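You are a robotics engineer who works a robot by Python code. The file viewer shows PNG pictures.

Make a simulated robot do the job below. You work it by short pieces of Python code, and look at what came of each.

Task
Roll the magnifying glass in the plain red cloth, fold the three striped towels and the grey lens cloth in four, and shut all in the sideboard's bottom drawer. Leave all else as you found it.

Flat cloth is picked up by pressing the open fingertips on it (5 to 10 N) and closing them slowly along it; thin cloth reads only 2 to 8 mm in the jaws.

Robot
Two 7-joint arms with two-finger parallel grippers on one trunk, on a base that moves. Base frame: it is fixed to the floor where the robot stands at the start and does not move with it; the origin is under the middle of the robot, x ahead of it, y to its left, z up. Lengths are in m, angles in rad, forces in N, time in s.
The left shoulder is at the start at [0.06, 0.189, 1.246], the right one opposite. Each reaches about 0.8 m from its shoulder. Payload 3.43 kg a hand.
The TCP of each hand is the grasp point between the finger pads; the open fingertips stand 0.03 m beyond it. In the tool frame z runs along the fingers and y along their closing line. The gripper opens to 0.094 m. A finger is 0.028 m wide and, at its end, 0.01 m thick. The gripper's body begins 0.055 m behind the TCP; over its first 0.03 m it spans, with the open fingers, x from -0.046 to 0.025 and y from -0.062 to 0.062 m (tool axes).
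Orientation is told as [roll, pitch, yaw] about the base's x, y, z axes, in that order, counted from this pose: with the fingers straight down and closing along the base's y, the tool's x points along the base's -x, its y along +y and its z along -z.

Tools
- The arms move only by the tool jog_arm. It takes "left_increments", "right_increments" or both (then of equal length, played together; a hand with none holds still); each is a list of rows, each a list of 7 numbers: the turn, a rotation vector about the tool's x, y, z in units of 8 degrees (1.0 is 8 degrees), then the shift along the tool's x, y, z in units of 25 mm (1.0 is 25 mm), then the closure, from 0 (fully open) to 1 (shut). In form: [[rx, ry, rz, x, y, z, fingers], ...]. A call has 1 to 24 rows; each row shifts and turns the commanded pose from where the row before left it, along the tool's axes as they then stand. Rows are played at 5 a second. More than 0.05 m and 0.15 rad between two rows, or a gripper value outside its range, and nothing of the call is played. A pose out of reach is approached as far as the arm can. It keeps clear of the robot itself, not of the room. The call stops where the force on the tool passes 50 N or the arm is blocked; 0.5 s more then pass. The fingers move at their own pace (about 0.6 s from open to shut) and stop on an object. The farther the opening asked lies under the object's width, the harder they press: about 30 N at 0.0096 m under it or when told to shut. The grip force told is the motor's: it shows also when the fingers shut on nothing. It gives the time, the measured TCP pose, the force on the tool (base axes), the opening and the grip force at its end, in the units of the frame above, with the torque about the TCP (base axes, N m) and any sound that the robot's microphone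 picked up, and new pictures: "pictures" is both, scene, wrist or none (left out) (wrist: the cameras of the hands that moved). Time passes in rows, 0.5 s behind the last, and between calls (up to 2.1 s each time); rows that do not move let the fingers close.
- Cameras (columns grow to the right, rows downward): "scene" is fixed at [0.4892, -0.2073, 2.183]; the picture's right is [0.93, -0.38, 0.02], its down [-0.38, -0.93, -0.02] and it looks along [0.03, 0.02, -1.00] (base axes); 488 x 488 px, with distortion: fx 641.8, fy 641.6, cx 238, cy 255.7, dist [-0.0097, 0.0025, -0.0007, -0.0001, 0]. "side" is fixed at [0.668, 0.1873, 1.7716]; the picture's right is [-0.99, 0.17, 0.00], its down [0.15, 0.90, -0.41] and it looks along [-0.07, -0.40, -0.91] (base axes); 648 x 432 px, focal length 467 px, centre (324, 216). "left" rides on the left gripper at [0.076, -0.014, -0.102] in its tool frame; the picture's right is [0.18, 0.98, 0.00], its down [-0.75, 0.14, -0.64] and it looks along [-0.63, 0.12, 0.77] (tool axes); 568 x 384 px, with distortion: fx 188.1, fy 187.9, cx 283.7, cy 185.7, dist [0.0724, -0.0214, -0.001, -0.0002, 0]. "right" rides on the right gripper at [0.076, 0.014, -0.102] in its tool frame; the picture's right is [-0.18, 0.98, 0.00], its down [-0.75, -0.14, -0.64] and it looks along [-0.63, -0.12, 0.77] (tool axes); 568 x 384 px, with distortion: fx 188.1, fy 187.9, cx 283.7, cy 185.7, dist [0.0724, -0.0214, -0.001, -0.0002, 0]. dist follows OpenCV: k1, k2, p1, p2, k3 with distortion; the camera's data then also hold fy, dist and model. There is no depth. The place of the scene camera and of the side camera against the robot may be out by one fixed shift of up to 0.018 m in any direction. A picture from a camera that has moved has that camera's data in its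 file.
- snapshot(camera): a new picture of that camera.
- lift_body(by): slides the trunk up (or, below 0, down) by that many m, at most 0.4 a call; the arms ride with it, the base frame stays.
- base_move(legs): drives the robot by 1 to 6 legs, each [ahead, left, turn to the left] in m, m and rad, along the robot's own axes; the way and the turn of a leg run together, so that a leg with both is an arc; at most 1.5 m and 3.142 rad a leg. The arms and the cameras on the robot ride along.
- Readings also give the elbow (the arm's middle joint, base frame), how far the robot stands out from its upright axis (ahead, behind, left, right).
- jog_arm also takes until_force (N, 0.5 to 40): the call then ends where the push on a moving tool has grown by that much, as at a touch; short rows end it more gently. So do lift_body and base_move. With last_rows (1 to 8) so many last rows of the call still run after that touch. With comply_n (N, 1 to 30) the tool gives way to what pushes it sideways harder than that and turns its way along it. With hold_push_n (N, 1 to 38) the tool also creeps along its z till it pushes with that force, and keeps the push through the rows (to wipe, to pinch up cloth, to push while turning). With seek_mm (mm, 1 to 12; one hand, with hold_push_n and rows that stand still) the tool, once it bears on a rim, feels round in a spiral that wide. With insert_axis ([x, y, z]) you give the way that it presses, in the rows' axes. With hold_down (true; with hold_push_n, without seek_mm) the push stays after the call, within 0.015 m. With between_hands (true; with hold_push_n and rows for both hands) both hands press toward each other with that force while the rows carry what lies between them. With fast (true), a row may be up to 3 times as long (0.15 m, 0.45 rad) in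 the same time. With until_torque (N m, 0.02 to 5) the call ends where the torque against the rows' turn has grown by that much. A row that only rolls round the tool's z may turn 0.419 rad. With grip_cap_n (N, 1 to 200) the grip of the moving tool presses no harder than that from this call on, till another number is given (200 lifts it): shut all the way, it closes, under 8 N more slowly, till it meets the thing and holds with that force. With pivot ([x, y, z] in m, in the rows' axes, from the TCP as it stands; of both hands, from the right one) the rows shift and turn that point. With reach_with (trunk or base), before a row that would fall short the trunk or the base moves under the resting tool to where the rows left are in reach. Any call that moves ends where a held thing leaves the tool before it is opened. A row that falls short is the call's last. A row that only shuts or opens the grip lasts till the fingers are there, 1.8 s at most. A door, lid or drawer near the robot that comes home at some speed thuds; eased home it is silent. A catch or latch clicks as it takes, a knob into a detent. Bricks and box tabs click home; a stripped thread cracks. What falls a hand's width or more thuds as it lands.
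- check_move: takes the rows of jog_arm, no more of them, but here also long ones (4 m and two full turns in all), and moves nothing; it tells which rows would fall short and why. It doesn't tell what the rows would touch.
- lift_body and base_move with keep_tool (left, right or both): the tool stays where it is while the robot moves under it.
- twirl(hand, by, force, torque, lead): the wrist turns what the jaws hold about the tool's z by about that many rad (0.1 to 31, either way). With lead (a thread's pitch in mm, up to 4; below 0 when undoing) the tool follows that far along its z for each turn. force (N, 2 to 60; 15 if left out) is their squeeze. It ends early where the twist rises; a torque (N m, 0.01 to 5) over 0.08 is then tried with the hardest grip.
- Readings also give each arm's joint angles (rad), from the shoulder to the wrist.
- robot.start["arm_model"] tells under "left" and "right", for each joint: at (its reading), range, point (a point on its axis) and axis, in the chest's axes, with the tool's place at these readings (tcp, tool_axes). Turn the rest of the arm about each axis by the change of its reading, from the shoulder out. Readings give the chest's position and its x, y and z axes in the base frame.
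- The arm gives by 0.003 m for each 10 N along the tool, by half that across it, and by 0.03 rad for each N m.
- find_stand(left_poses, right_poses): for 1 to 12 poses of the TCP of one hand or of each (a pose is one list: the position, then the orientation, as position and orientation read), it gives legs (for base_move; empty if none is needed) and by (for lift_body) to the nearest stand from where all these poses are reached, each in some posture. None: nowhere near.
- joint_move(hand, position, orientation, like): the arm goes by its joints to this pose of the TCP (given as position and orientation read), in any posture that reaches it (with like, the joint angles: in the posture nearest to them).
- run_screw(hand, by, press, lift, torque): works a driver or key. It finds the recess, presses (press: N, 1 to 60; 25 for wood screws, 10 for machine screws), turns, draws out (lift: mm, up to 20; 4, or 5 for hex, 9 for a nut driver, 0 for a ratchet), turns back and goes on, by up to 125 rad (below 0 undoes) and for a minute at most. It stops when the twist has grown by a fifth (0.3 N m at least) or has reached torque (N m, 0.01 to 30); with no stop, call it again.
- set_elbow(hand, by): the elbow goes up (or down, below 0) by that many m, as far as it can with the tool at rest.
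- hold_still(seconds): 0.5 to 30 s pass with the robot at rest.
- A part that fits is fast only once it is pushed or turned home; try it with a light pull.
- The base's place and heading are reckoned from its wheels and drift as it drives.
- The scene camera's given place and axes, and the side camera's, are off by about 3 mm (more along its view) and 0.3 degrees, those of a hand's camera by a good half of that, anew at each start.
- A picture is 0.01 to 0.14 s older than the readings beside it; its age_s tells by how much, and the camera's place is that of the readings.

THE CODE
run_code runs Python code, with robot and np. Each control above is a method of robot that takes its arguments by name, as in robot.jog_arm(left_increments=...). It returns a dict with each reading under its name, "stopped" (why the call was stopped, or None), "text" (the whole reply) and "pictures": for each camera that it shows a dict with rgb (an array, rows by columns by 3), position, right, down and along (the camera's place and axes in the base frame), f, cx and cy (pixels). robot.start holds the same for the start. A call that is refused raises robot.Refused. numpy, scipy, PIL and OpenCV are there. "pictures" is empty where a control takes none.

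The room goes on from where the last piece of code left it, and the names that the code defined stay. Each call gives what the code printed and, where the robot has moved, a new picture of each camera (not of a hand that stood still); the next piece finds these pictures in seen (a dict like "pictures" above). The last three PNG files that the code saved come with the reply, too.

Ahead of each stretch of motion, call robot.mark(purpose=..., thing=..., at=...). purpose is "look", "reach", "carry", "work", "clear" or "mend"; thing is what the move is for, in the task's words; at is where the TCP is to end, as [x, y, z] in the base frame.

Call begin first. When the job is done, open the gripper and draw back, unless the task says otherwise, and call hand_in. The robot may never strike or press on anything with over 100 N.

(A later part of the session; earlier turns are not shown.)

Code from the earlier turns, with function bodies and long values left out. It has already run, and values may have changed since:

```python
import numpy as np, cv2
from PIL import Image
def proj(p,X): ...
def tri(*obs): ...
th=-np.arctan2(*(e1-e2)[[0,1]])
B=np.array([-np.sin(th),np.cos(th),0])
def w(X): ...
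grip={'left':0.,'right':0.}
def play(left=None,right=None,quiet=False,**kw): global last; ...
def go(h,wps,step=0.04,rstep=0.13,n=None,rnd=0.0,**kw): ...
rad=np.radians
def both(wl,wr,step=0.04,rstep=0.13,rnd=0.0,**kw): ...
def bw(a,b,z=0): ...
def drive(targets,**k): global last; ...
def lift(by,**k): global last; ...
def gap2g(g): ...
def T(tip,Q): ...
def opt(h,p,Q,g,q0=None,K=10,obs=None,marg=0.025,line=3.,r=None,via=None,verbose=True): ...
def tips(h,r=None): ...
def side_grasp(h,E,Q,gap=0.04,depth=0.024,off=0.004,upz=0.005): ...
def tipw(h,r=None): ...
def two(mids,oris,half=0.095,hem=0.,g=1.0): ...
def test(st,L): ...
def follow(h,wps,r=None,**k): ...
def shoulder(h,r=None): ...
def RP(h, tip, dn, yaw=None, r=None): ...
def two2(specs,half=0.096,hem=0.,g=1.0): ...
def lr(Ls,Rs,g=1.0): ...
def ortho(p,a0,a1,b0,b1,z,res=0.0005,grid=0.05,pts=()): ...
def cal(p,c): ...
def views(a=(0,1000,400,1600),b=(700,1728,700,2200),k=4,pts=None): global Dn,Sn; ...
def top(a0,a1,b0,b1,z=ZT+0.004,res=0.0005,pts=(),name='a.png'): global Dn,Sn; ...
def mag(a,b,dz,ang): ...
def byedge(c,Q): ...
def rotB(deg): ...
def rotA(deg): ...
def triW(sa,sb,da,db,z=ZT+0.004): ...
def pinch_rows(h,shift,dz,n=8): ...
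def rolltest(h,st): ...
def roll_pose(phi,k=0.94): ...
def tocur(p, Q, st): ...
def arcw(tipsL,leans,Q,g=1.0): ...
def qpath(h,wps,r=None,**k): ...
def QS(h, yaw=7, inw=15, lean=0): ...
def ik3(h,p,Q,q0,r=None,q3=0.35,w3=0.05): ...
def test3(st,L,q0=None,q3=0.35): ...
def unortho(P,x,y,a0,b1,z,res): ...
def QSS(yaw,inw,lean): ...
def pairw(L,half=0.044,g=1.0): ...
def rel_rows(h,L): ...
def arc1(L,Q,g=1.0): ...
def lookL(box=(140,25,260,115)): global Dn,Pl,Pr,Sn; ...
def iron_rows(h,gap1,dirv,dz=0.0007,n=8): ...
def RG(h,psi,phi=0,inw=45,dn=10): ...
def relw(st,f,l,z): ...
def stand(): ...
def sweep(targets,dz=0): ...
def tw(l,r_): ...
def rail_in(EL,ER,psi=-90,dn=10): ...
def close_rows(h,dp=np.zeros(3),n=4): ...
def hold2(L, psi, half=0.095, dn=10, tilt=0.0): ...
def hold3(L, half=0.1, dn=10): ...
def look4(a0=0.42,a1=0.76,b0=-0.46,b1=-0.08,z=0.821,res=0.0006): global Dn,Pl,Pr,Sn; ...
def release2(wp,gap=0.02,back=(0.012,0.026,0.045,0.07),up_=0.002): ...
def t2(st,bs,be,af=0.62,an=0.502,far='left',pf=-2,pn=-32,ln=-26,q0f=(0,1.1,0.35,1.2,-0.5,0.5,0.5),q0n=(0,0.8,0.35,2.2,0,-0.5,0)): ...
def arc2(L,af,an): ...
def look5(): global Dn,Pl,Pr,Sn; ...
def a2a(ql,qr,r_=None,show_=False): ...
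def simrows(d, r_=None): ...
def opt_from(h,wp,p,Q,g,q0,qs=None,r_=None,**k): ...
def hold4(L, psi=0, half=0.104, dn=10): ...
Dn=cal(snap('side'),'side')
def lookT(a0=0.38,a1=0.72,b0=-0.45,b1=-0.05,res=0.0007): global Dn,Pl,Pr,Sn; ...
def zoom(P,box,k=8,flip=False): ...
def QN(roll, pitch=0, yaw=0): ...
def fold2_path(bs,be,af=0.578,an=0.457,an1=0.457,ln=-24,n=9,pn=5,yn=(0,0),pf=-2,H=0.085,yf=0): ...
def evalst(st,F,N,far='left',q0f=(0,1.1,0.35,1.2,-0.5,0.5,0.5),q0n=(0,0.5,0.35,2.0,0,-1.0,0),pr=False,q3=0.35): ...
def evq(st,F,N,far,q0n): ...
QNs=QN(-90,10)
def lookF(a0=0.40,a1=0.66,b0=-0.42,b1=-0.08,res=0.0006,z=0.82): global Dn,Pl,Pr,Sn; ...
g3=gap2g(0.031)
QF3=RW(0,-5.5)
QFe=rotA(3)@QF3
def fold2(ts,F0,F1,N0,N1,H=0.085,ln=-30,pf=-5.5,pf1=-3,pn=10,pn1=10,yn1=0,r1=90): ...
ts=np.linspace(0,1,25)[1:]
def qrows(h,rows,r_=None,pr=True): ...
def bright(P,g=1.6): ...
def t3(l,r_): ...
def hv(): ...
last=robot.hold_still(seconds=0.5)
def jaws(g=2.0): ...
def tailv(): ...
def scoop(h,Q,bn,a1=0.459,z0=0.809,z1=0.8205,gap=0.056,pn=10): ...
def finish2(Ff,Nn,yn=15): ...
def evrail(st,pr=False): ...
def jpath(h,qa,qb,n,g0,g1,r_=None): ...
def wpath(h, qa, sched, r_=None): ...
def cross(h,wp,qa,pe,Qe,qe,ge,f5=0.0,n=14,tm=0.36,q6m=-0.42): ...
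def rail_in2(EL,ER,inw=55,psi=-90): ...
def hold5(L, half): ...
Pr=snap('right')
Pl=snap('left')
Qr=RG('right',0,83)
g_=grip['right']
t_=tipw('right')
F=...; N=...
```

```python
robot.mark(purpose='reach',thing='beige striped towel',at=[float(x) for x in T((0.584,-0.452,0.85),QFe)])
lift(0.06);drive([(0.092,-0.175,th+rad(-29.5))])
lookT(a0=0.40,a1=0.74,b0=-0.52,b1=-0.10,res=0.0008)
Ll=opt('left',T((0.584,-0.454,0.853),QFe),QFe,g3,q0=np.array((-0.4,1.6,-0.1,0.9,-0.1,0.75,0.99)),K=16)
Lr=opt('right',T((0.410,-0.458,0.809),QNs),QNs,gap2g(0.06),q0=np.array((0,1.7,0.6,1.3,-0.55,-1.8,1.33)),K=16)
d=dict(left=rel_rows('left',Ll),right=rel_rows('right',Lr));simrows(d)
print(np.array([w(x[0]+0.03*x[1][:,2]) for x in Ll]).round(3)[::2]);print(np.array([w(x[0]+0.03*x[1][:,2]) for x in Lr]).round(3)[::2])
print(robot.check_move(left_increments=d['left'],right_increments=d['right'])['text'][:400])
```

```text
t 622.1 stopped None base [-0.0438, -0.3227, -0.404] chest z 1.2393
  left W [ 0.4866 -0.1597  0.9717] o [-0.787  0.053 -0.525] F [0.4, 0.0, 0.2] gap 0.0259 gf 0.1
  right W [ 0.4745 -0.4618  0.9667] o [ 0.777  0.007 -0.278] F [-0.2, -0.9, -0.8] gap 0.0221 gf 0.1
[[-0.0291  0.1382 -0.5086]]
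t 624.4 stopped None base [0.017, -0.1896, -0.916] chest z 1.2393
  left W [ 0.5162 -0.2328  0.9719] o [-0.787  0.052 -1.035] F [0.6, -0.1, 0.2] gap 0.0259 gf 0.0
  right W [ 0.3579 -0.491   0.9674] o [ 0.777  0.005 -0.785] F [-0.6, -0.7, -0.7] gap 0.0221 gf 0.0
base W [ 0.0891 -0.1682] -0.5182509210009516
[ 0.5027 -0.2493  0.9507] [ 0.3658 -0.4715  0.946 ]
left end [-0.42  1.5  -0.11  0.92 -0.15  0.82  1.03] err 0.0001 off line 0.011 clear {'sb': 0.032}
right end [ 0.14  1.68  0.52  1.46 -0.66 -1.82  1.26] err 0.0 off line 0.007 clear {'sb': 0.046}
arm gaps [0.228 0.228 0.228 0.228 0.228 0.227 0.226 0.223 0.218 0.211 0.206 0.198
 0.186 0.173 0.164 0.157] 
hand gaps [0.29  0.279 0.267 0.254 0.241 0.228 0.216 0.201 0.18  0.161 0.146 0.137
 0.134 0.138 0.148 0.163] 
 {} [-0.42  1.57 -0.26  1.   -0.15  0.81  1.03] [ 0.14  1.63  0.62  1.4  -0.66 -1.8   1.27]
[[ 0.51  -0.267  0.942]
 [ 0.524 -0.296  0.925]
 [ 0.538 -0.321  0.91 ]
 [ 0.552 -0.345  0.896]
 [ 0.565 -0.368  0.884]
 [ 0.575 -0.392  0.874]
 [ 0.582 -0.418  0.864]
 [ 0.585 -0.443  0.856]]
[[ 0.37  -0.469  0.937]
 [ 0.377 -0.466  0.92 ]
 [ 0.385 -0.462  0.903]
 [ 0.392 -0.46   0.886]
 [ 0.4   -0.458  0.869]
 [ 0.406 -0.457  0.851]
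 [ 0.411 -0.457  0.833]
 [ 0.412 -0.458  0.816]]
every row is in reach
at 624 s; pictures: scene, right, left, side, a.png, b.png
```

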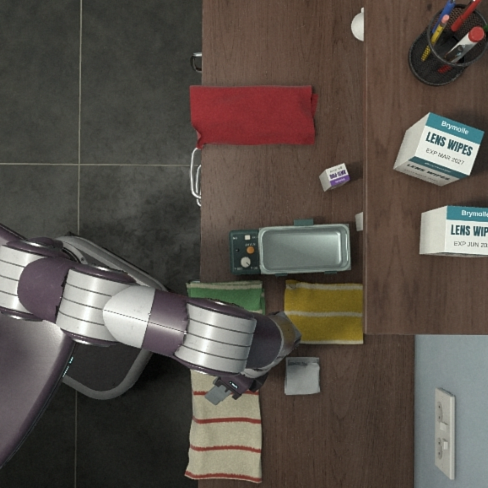

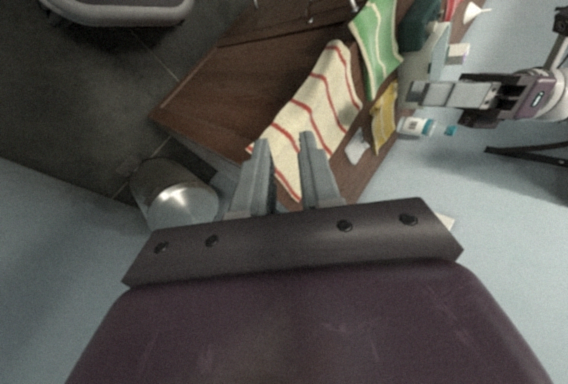

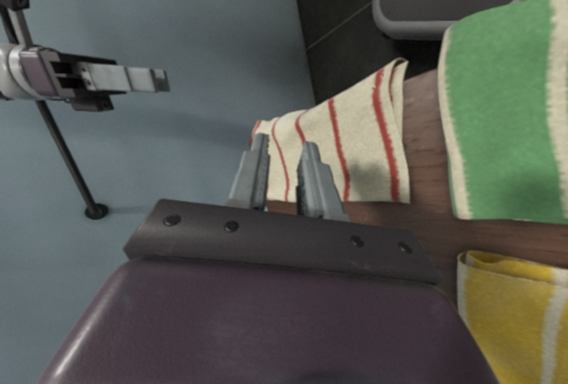

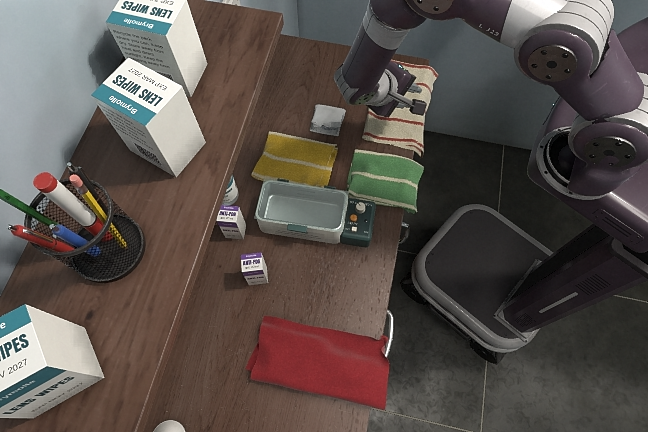

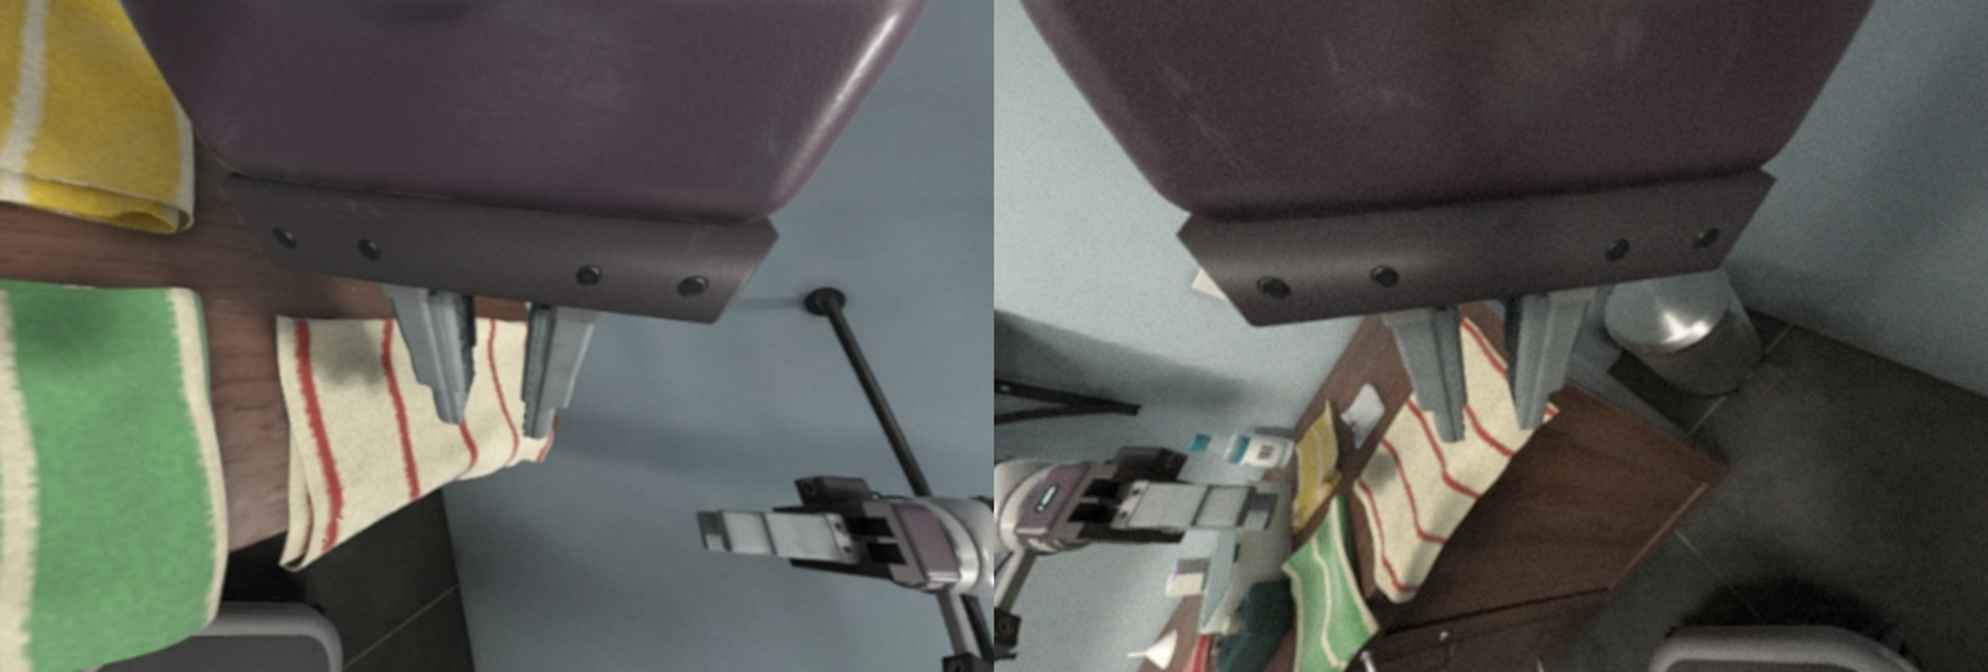

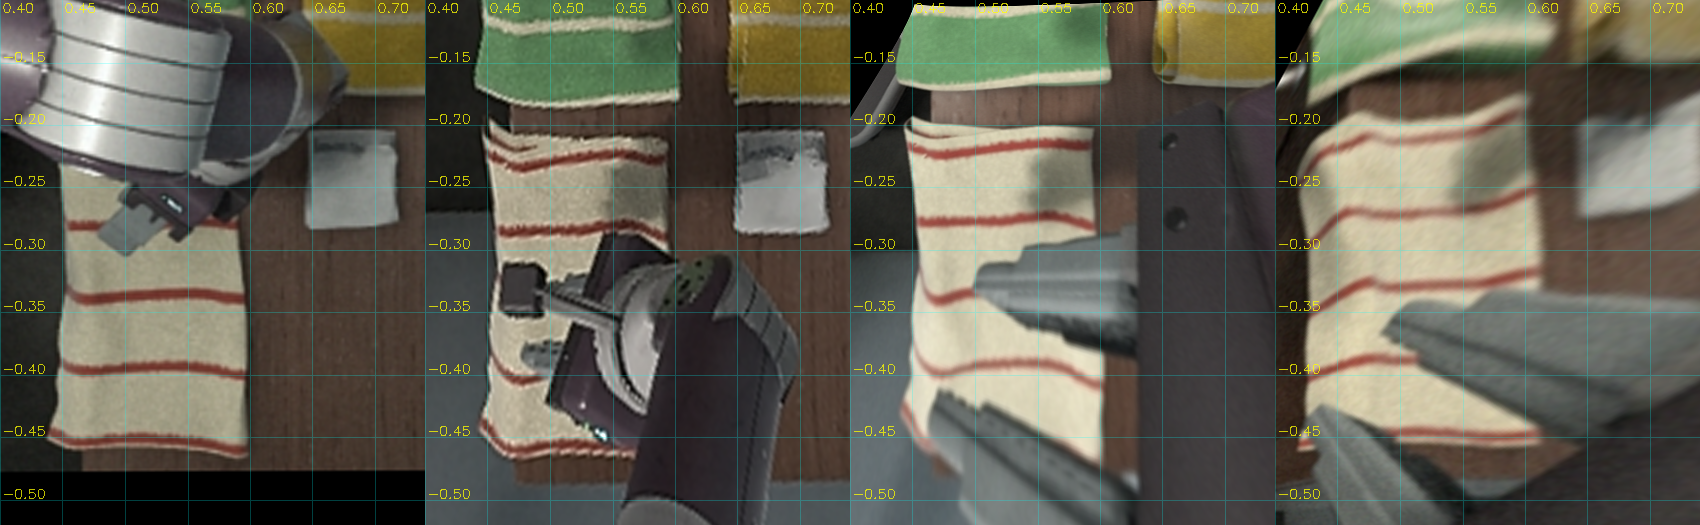

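```python
play(**d);print(last['left_joint angles'],last['right_joint angles']);lookF(b0=-0.51,b1=-0.17)
```

```text
t 628.4 stopped None base [0.017, -0.1896, -0.916] chest z 1.2393
  left W [ 0.5812 -0.4568  0.8825] o [ 0.054 -0.096 -0.407] F [0.2, 0.7, 0.5] gap 0.0317 gf 0.0
  right W [ 0.3797 -0.4586  0.8146] o [ 1.394  0.    -1.967] F [-0.2, -2.6, 0.5] gap 0.061 gf 0.0
[-0.415, 1.59, -0.302, 1.038, -0.152, 0.805, 1.026] [0.134, 1.623, 0.628, 1.398, -0.656, -1.803, 1.264]
[ 0.5841 -0.4552  0.8527] [ 0.4092 -0.4586  0.8093]
at 628 s; pictures: scene, right, left, side, a.png, b.png
```

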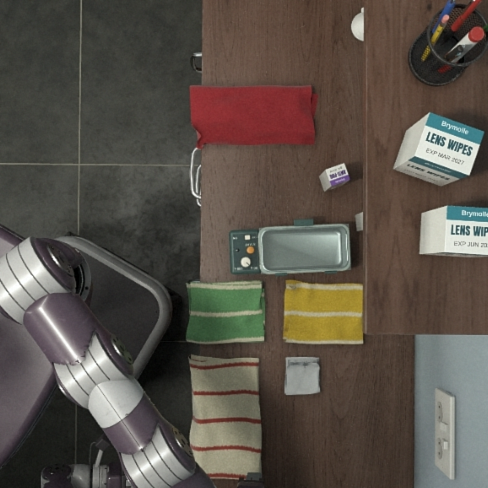

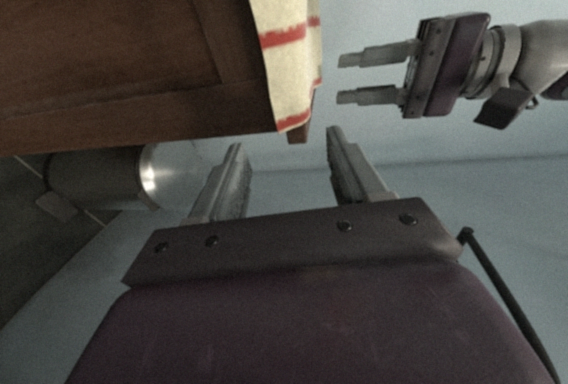

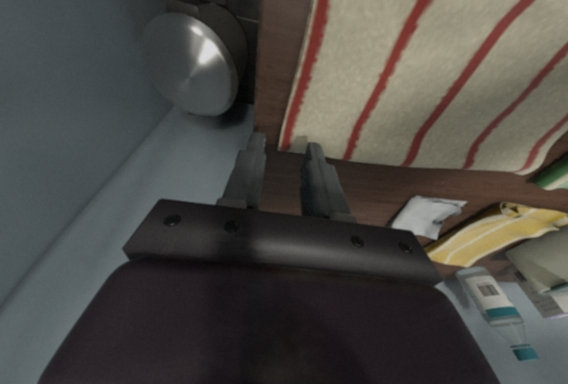

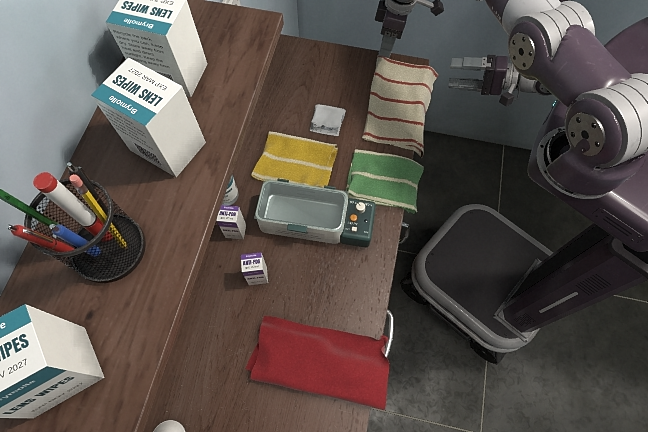

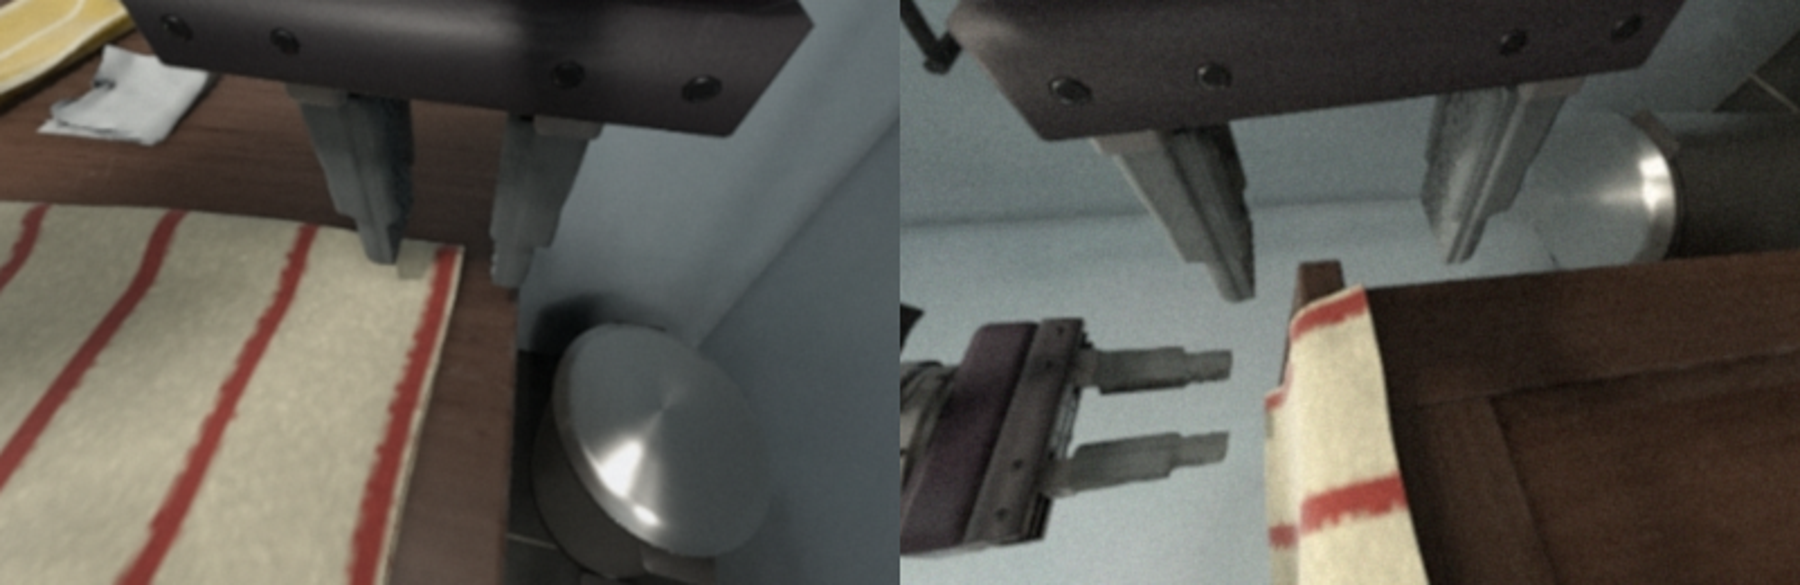

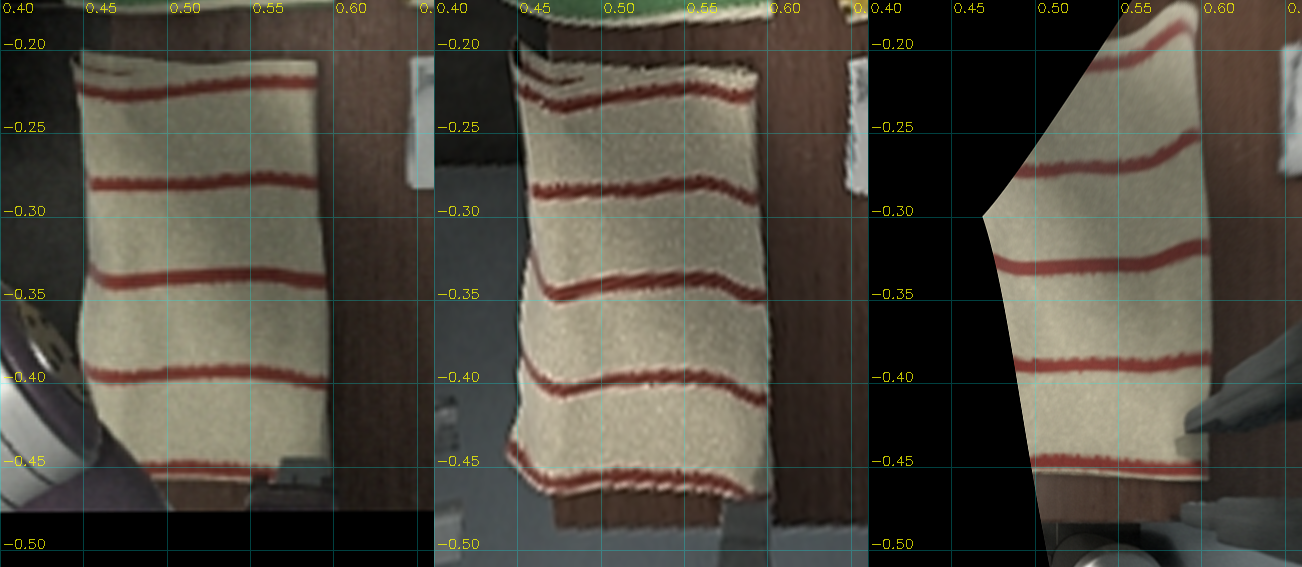

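```python
go('left',[(T((0.584,-0.447,0.829),QFe),QFe,g3)],step=0.012)
go('left',[(T((0.584,-0.447,0.817),QFe),QFe,g3)],step=0.002,until_force=2.5);print(tipw('left'))
play(left=pinch_rows('left',-B*0.0135,0.0010,n=7));print(tipw('left'))
robot.mark(purpose='reach',thing='beige striped towel',at=[float(x) for x in T((0.457,-0.455,0.815),QNs)])
t_=tipw('left')
d=both([(T(t_+[0.001,0,0.007],QF3),QF3,1.0),(T(t_+[0.008,0.001,0.017],QF3),QF3,1.0)],[(T((0.42,-0.457,0.805),QNs),QNs,gap2g(0.062))],step=0.008)
play(**d);lookF(b0=-0.51,b1=-0.17)
```

```text
t 629.5 stopped None base [0.017, -0.1896, -0.916] chest z 1.2393
  left W [ 0.5808 -0.4479  0.8592] o [ 0.054 -0.096 -0.398] F [0.0, 0.4, 0.2] gap 0.0317 gf 0.0
t 631.3 stopped stopped in row 7 (left hand): the force on the tool changed by as much as was asked; the commanded pose now lies on the row's line, as far along as the tool got base [0.017, -0.1896, -0.916] chest z 1.2393
  left W [ 0.5809 -0.4488  0.8509] o [ 0.056 -0.096 -0.398] F [0.2, 0.4, 1.2] gap 0.0317 gf 0.6
[ 0.5838 -0.4472  0.8211]
t 633.2 stopped None base [0.017, -0.1896, -0.916] chest z 1.2392
  left W [ 0.5813 -0.462   0.8514] o [ 0.052 -0.091 -0.405] F [0.6, 1.9, 4.8] gap 0.0019 gf 30.1
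[ 0.5841 -0.4605  0.8216]
t 634.3 stopped None base [0.017, -0.1896, -0.916] chest z 1.2392
  left W [ 0.5887 -0.4596  0.8669] o [ 0.002 -0.099 -0.392] F [0.3, 0.5, 0.3] gap 0.0019 gf 30.2
  right W [ 0.3907 -0.457   0.81  ] o [ 1.394  0.    -1.967] F [-0.3, -2.6, 0.3] gap 0.061 gf 0.2
[ 0.5916 -0.4595  0.837 ] [ 0.4203 -0.457   0.8047]
at 635 s; pictures: scene, right, left, side, a.png, b.png
```

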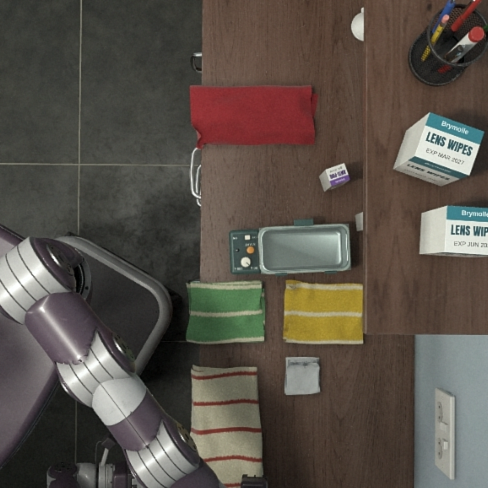

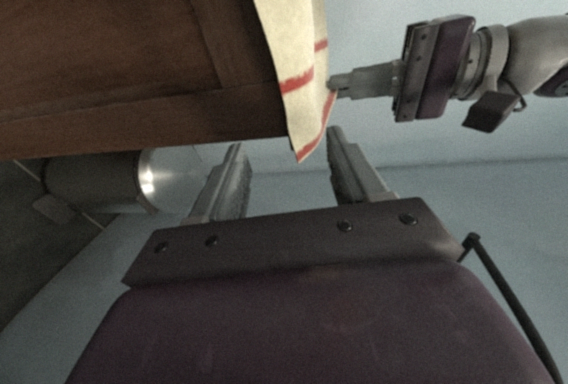

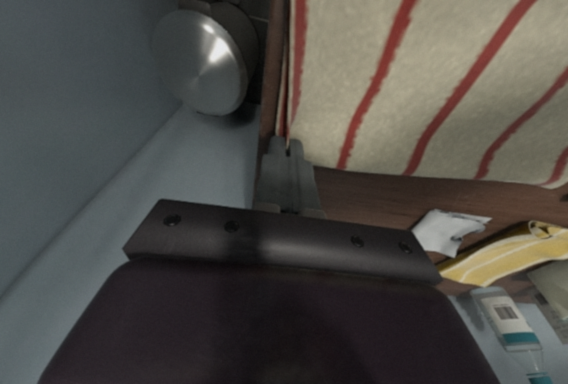

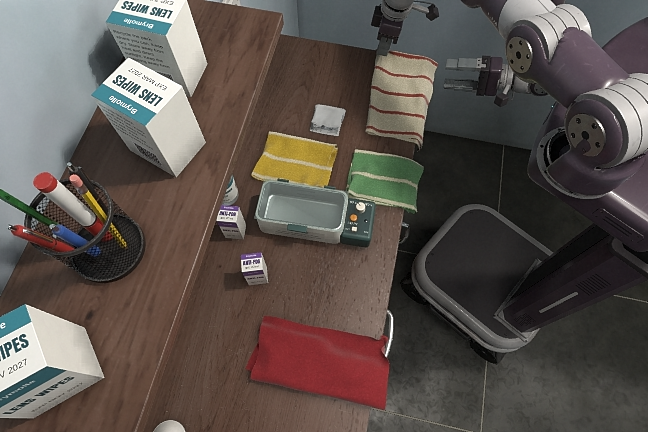

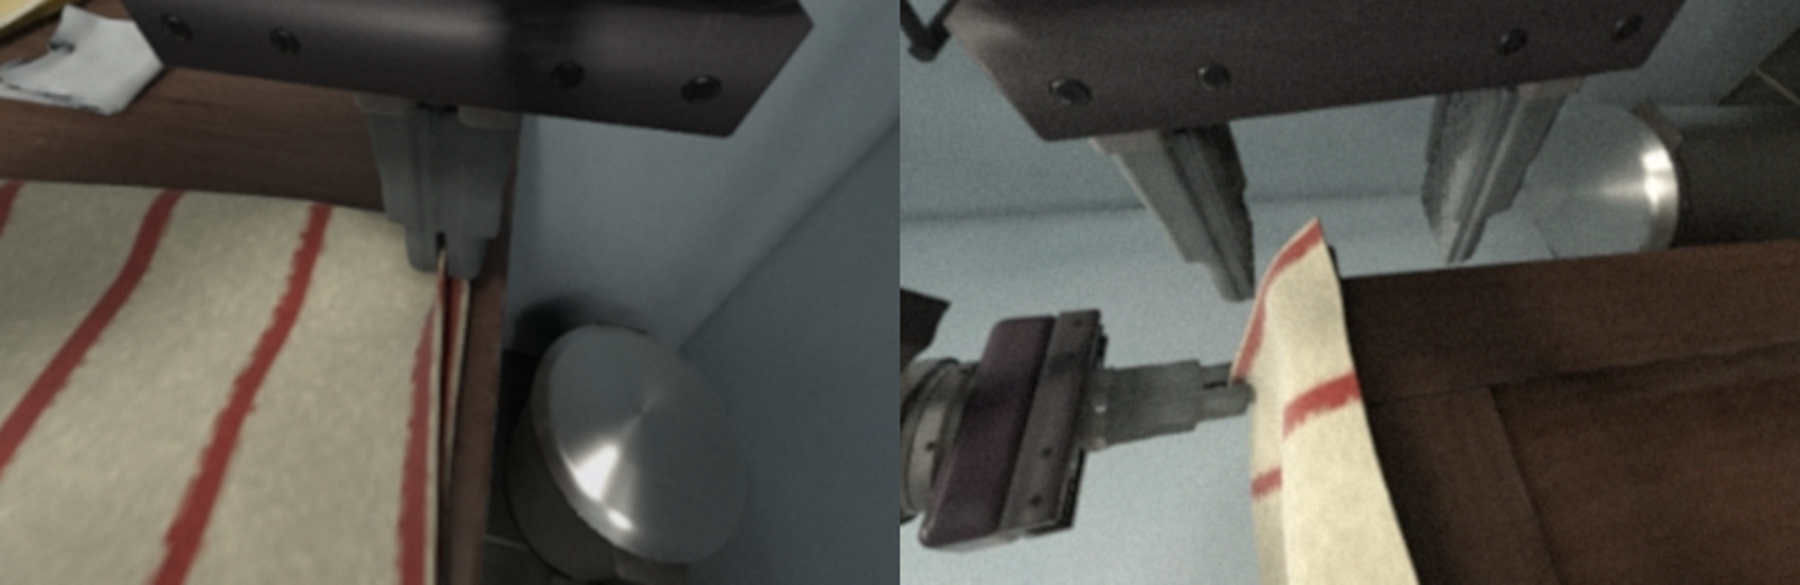

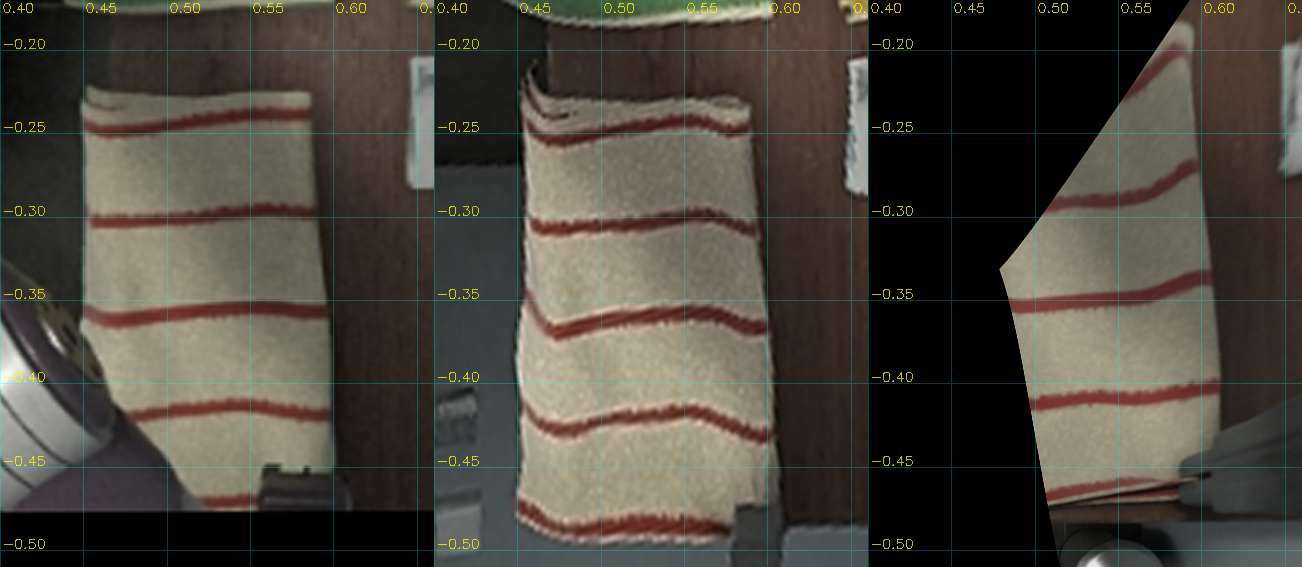

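```python
Image.fromarray(np.hstack([zoom(bright(Pl,2.0),(245,0,345,180),k=5),zoom(bright(Pr,1.4),(260,20,360,200),k=5),zoom(bright(Dn,1.4),(355,0,455,180),k=5)])).save('a.png')
print(proj(Pr,[bw(0.4623,-0.484,0.817),bw(0.4623,-0.484,0.7978),bw(0.4623,-0.40,0.817),bw(0.45,-0.40,0.81)]).round(1))
X,e=tri((Pr,298.5,162),(Dn,437.5,61));print(w(X),e)
```

```text
[[307.4 153.2]
 [289.4 154.5]
 [296.2  54.6]
 [284.2  59.5]]
[ 0.45   -0.4893  0.8111] [0.0037, 0.0037]
at 635 s; pictures: a.png
```

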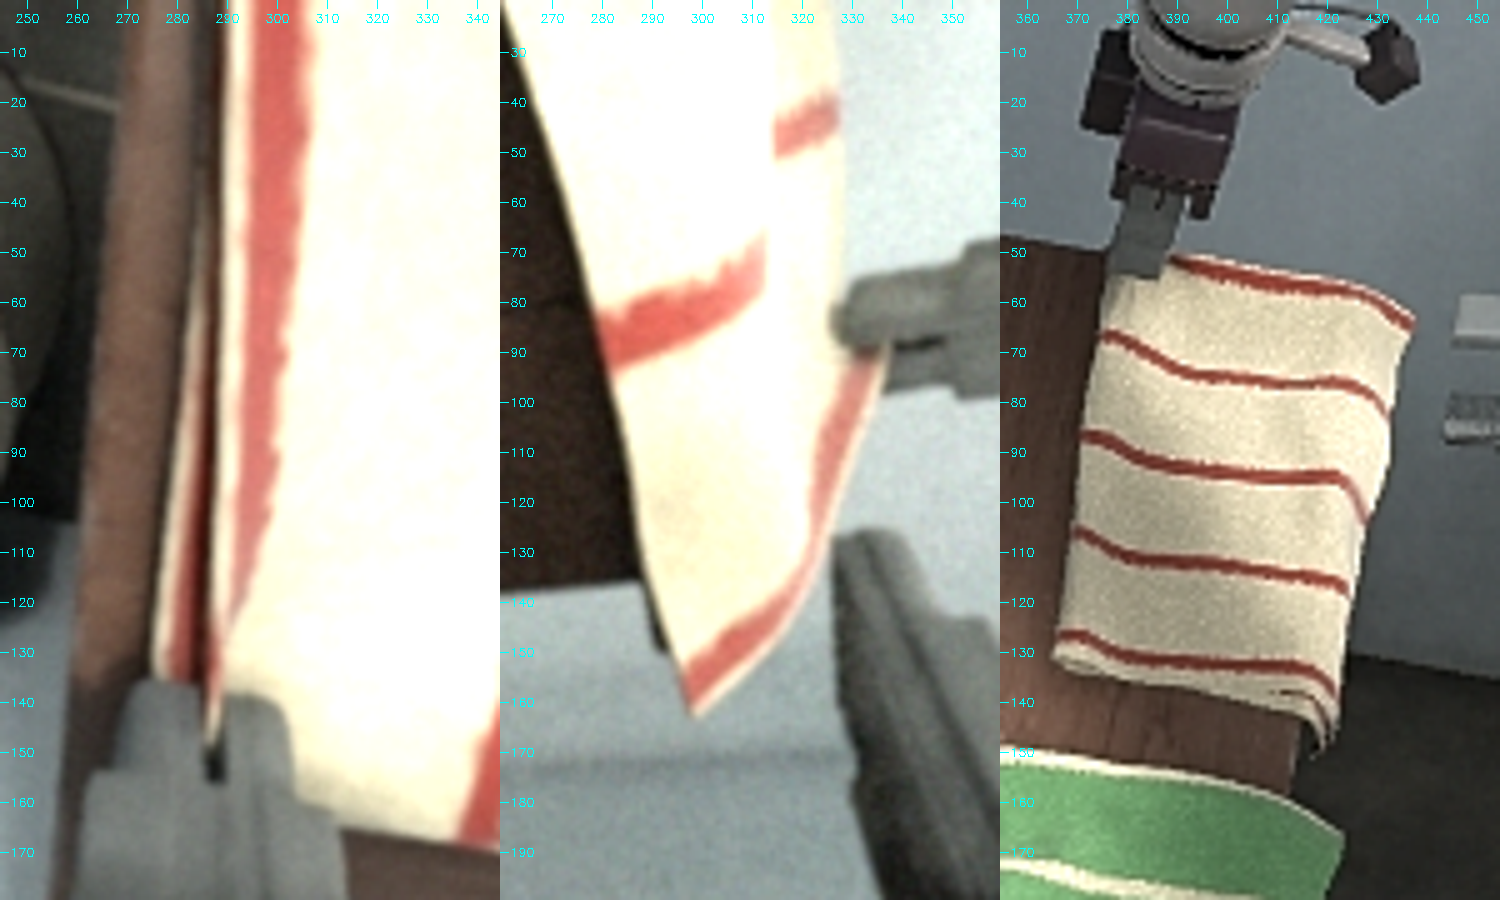

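```python
scoop('right',QNs,-0.465,a1=0.4605);lookF(b0=-0.51,b1=-0.17)
```

```text
t 637.0 stopped None base [0.017, -0.1896, -0.916] chest z 1.2392
  right W [ 0.4362 -0.4644  0.816 ] o [ 1.403  0.002 -1.966] F [-0.4, -2.5, 0.3] gap 0.055 gf 0.0
t 638.5 stopped None base [0.017, -0.1896, -0.916] chest z 1.2392
  right W [ 0.4309 -0.4656  0.8257] o [ 1.395  0.    -1.974] F [0.5, -2.7, 1.9] gap 0.0029 gf 8.8
[ 0.5913 -0.4595  0.8368] [ 0.4604 -0.4657  0.8205]
at 639 s; pictures: scene, right, side, a.png, b.png
```

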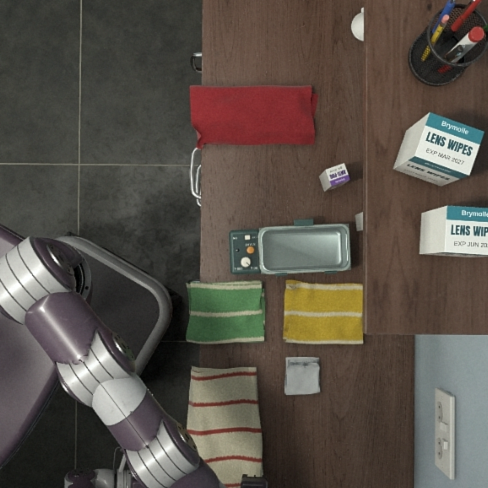

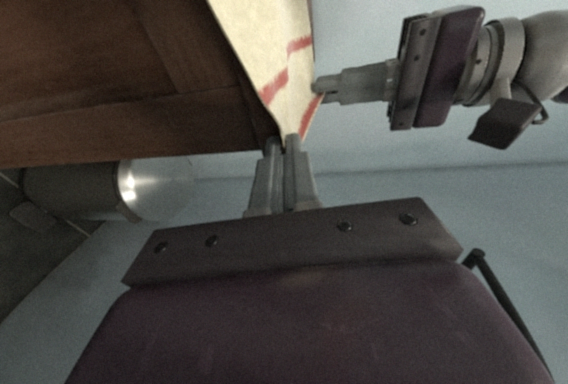

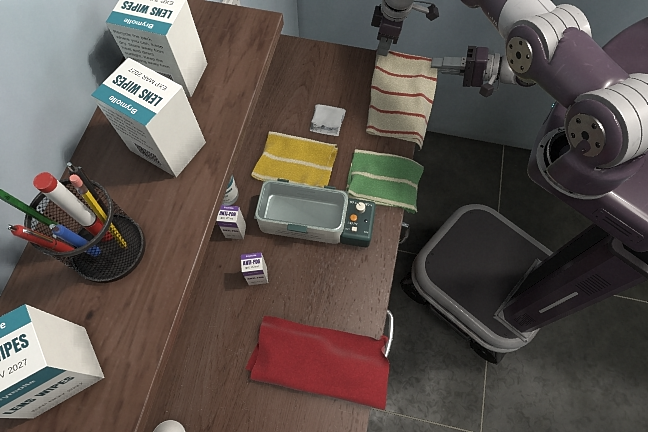

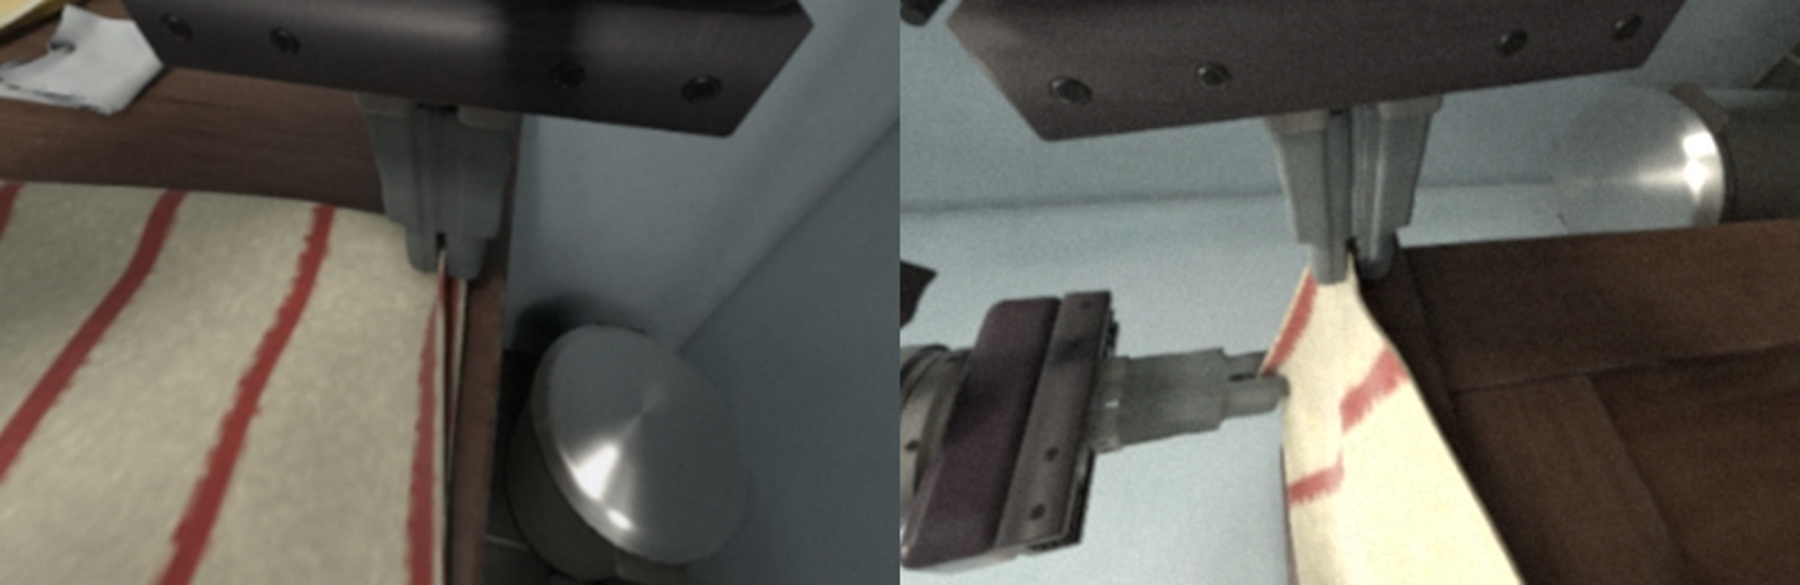

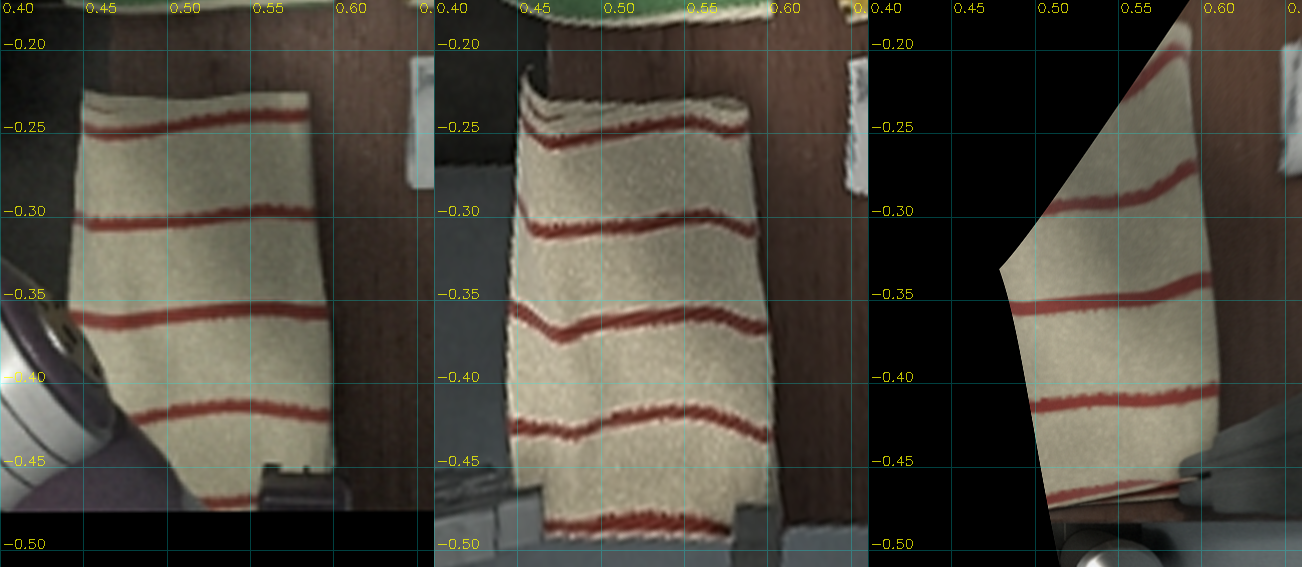

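```python
r_=robot.snapshot(camera='right');print({k:v for k,v in r_.items() if 'gap' in k or 'gripper' in k or k=='time'})
Pr=r_['pictures']['right'];Image.fromarray(zoom(bright(Pr,2.2),(230,60,350,180),k=9)).save('a.png')
```

```text
{}
at 639 s; pictures: a.png
```

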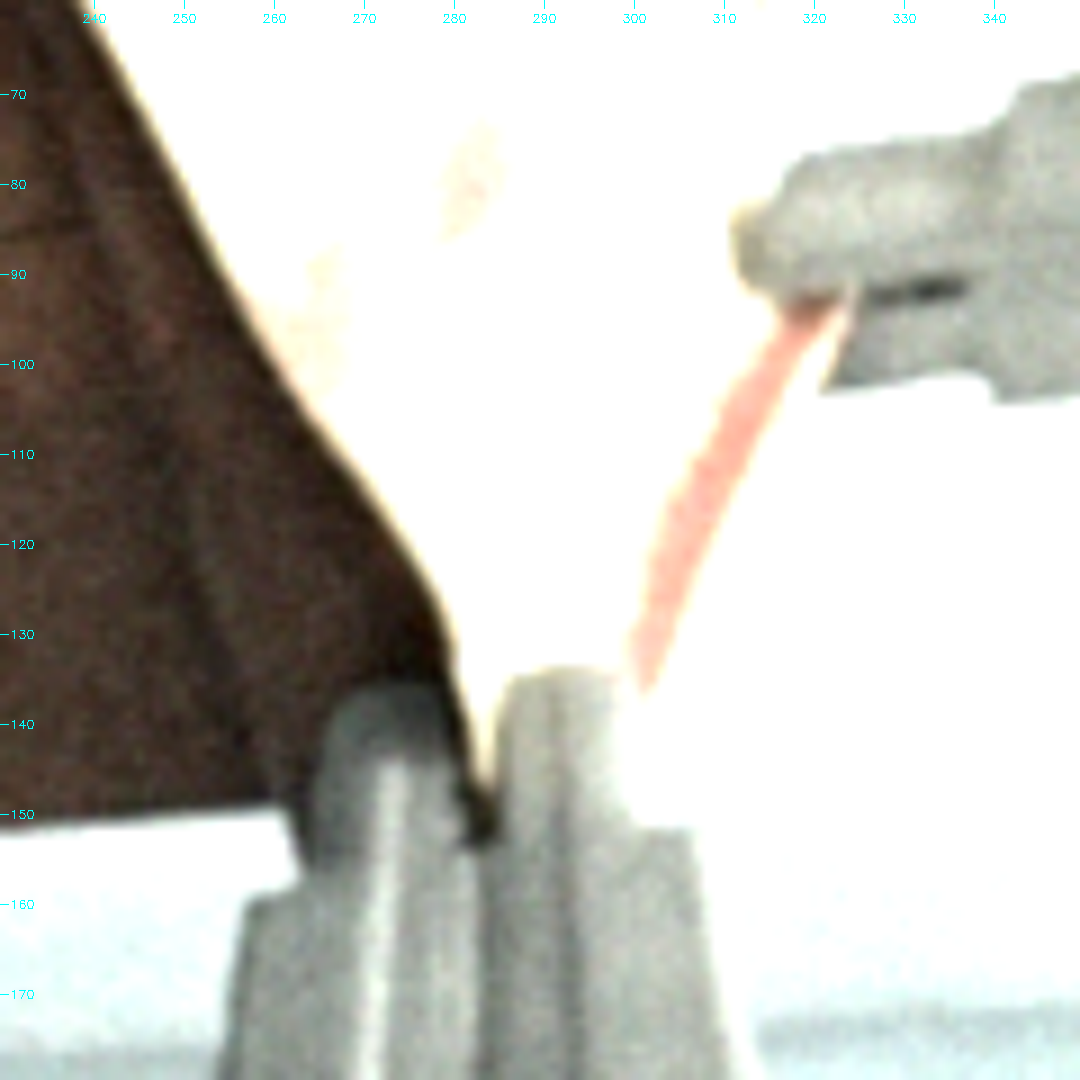

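```python
F0,N0=tipw('left'),tipw('right');F1=(0.579,-0.234,0.848);N1=(0.449,-0.238,0.838)
F,N=fold2(ts,F0,F1,N0,N1,H=0.078,pn1=18,yn1=14)
d=dict(left=rel_rows('left',F),right=rel_rows('right',N));simrows(d)
c=robot.check_move(left_increments=d['left'],right_increments=d['right'])['text'];print(c[:400])
if 'would fall short' not in c:
    robot.mark(purpose='work',thing='beige striped towel',at=[float(x) for x in N[-1][0]])
    play(left=rel_rows('left',F[:3]),right=rel_rows('right',N[:3]));lookF(b0=-0.51,b1=-0.17)
```

```text
arm gaps [0.128 0.131 0.132 0.132 0.132 0.131 0.129 0.126 0.123 0.12  0.116 0.114
 0.112 0.11  0.109 0.11  0.11  0.104 0.099 0.095 0.093 0.093 0.095 0.1  ] 
hand gaps [0.111 0.108 0.105 0.103 0.102 0.101 0.101 0.102 0.104 0.106 0.109 0.112
 0.116 0.116 0.116 0.115 0.112 0.11  0.109 0.107 0.107 0.108 0.109 0.111] 
 {} [ 0.26  0.83  0.71  1.49  1.73  0.5  -1.44] [-0.88  1.35  0.7   1.53  0.12 -1.7  -1.52]
every row is in reach
t 640.2 stopped None base [0.017, -0.1896, -0.916] chest z 1.2392
  left W [ 0.5888 -0.4485  0.8919] o [-0.068 -0.093 -0.395] F [0.3, 0.7, 0.3] gap 0.0019 gf 29.9
  right W [ 0.4301 -0.4582  0.8561] o [ 1.361 -0.389 -1.857] F [-0.1, -2.7, 0.2] gap 0.0029 gf 8.3
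[ 0.5916 -0.4506  0.8621] [ 0.4596 -0.4572  0.8503]
at 640 s; pictures: scene, right, left, side, a.png, b.png
```

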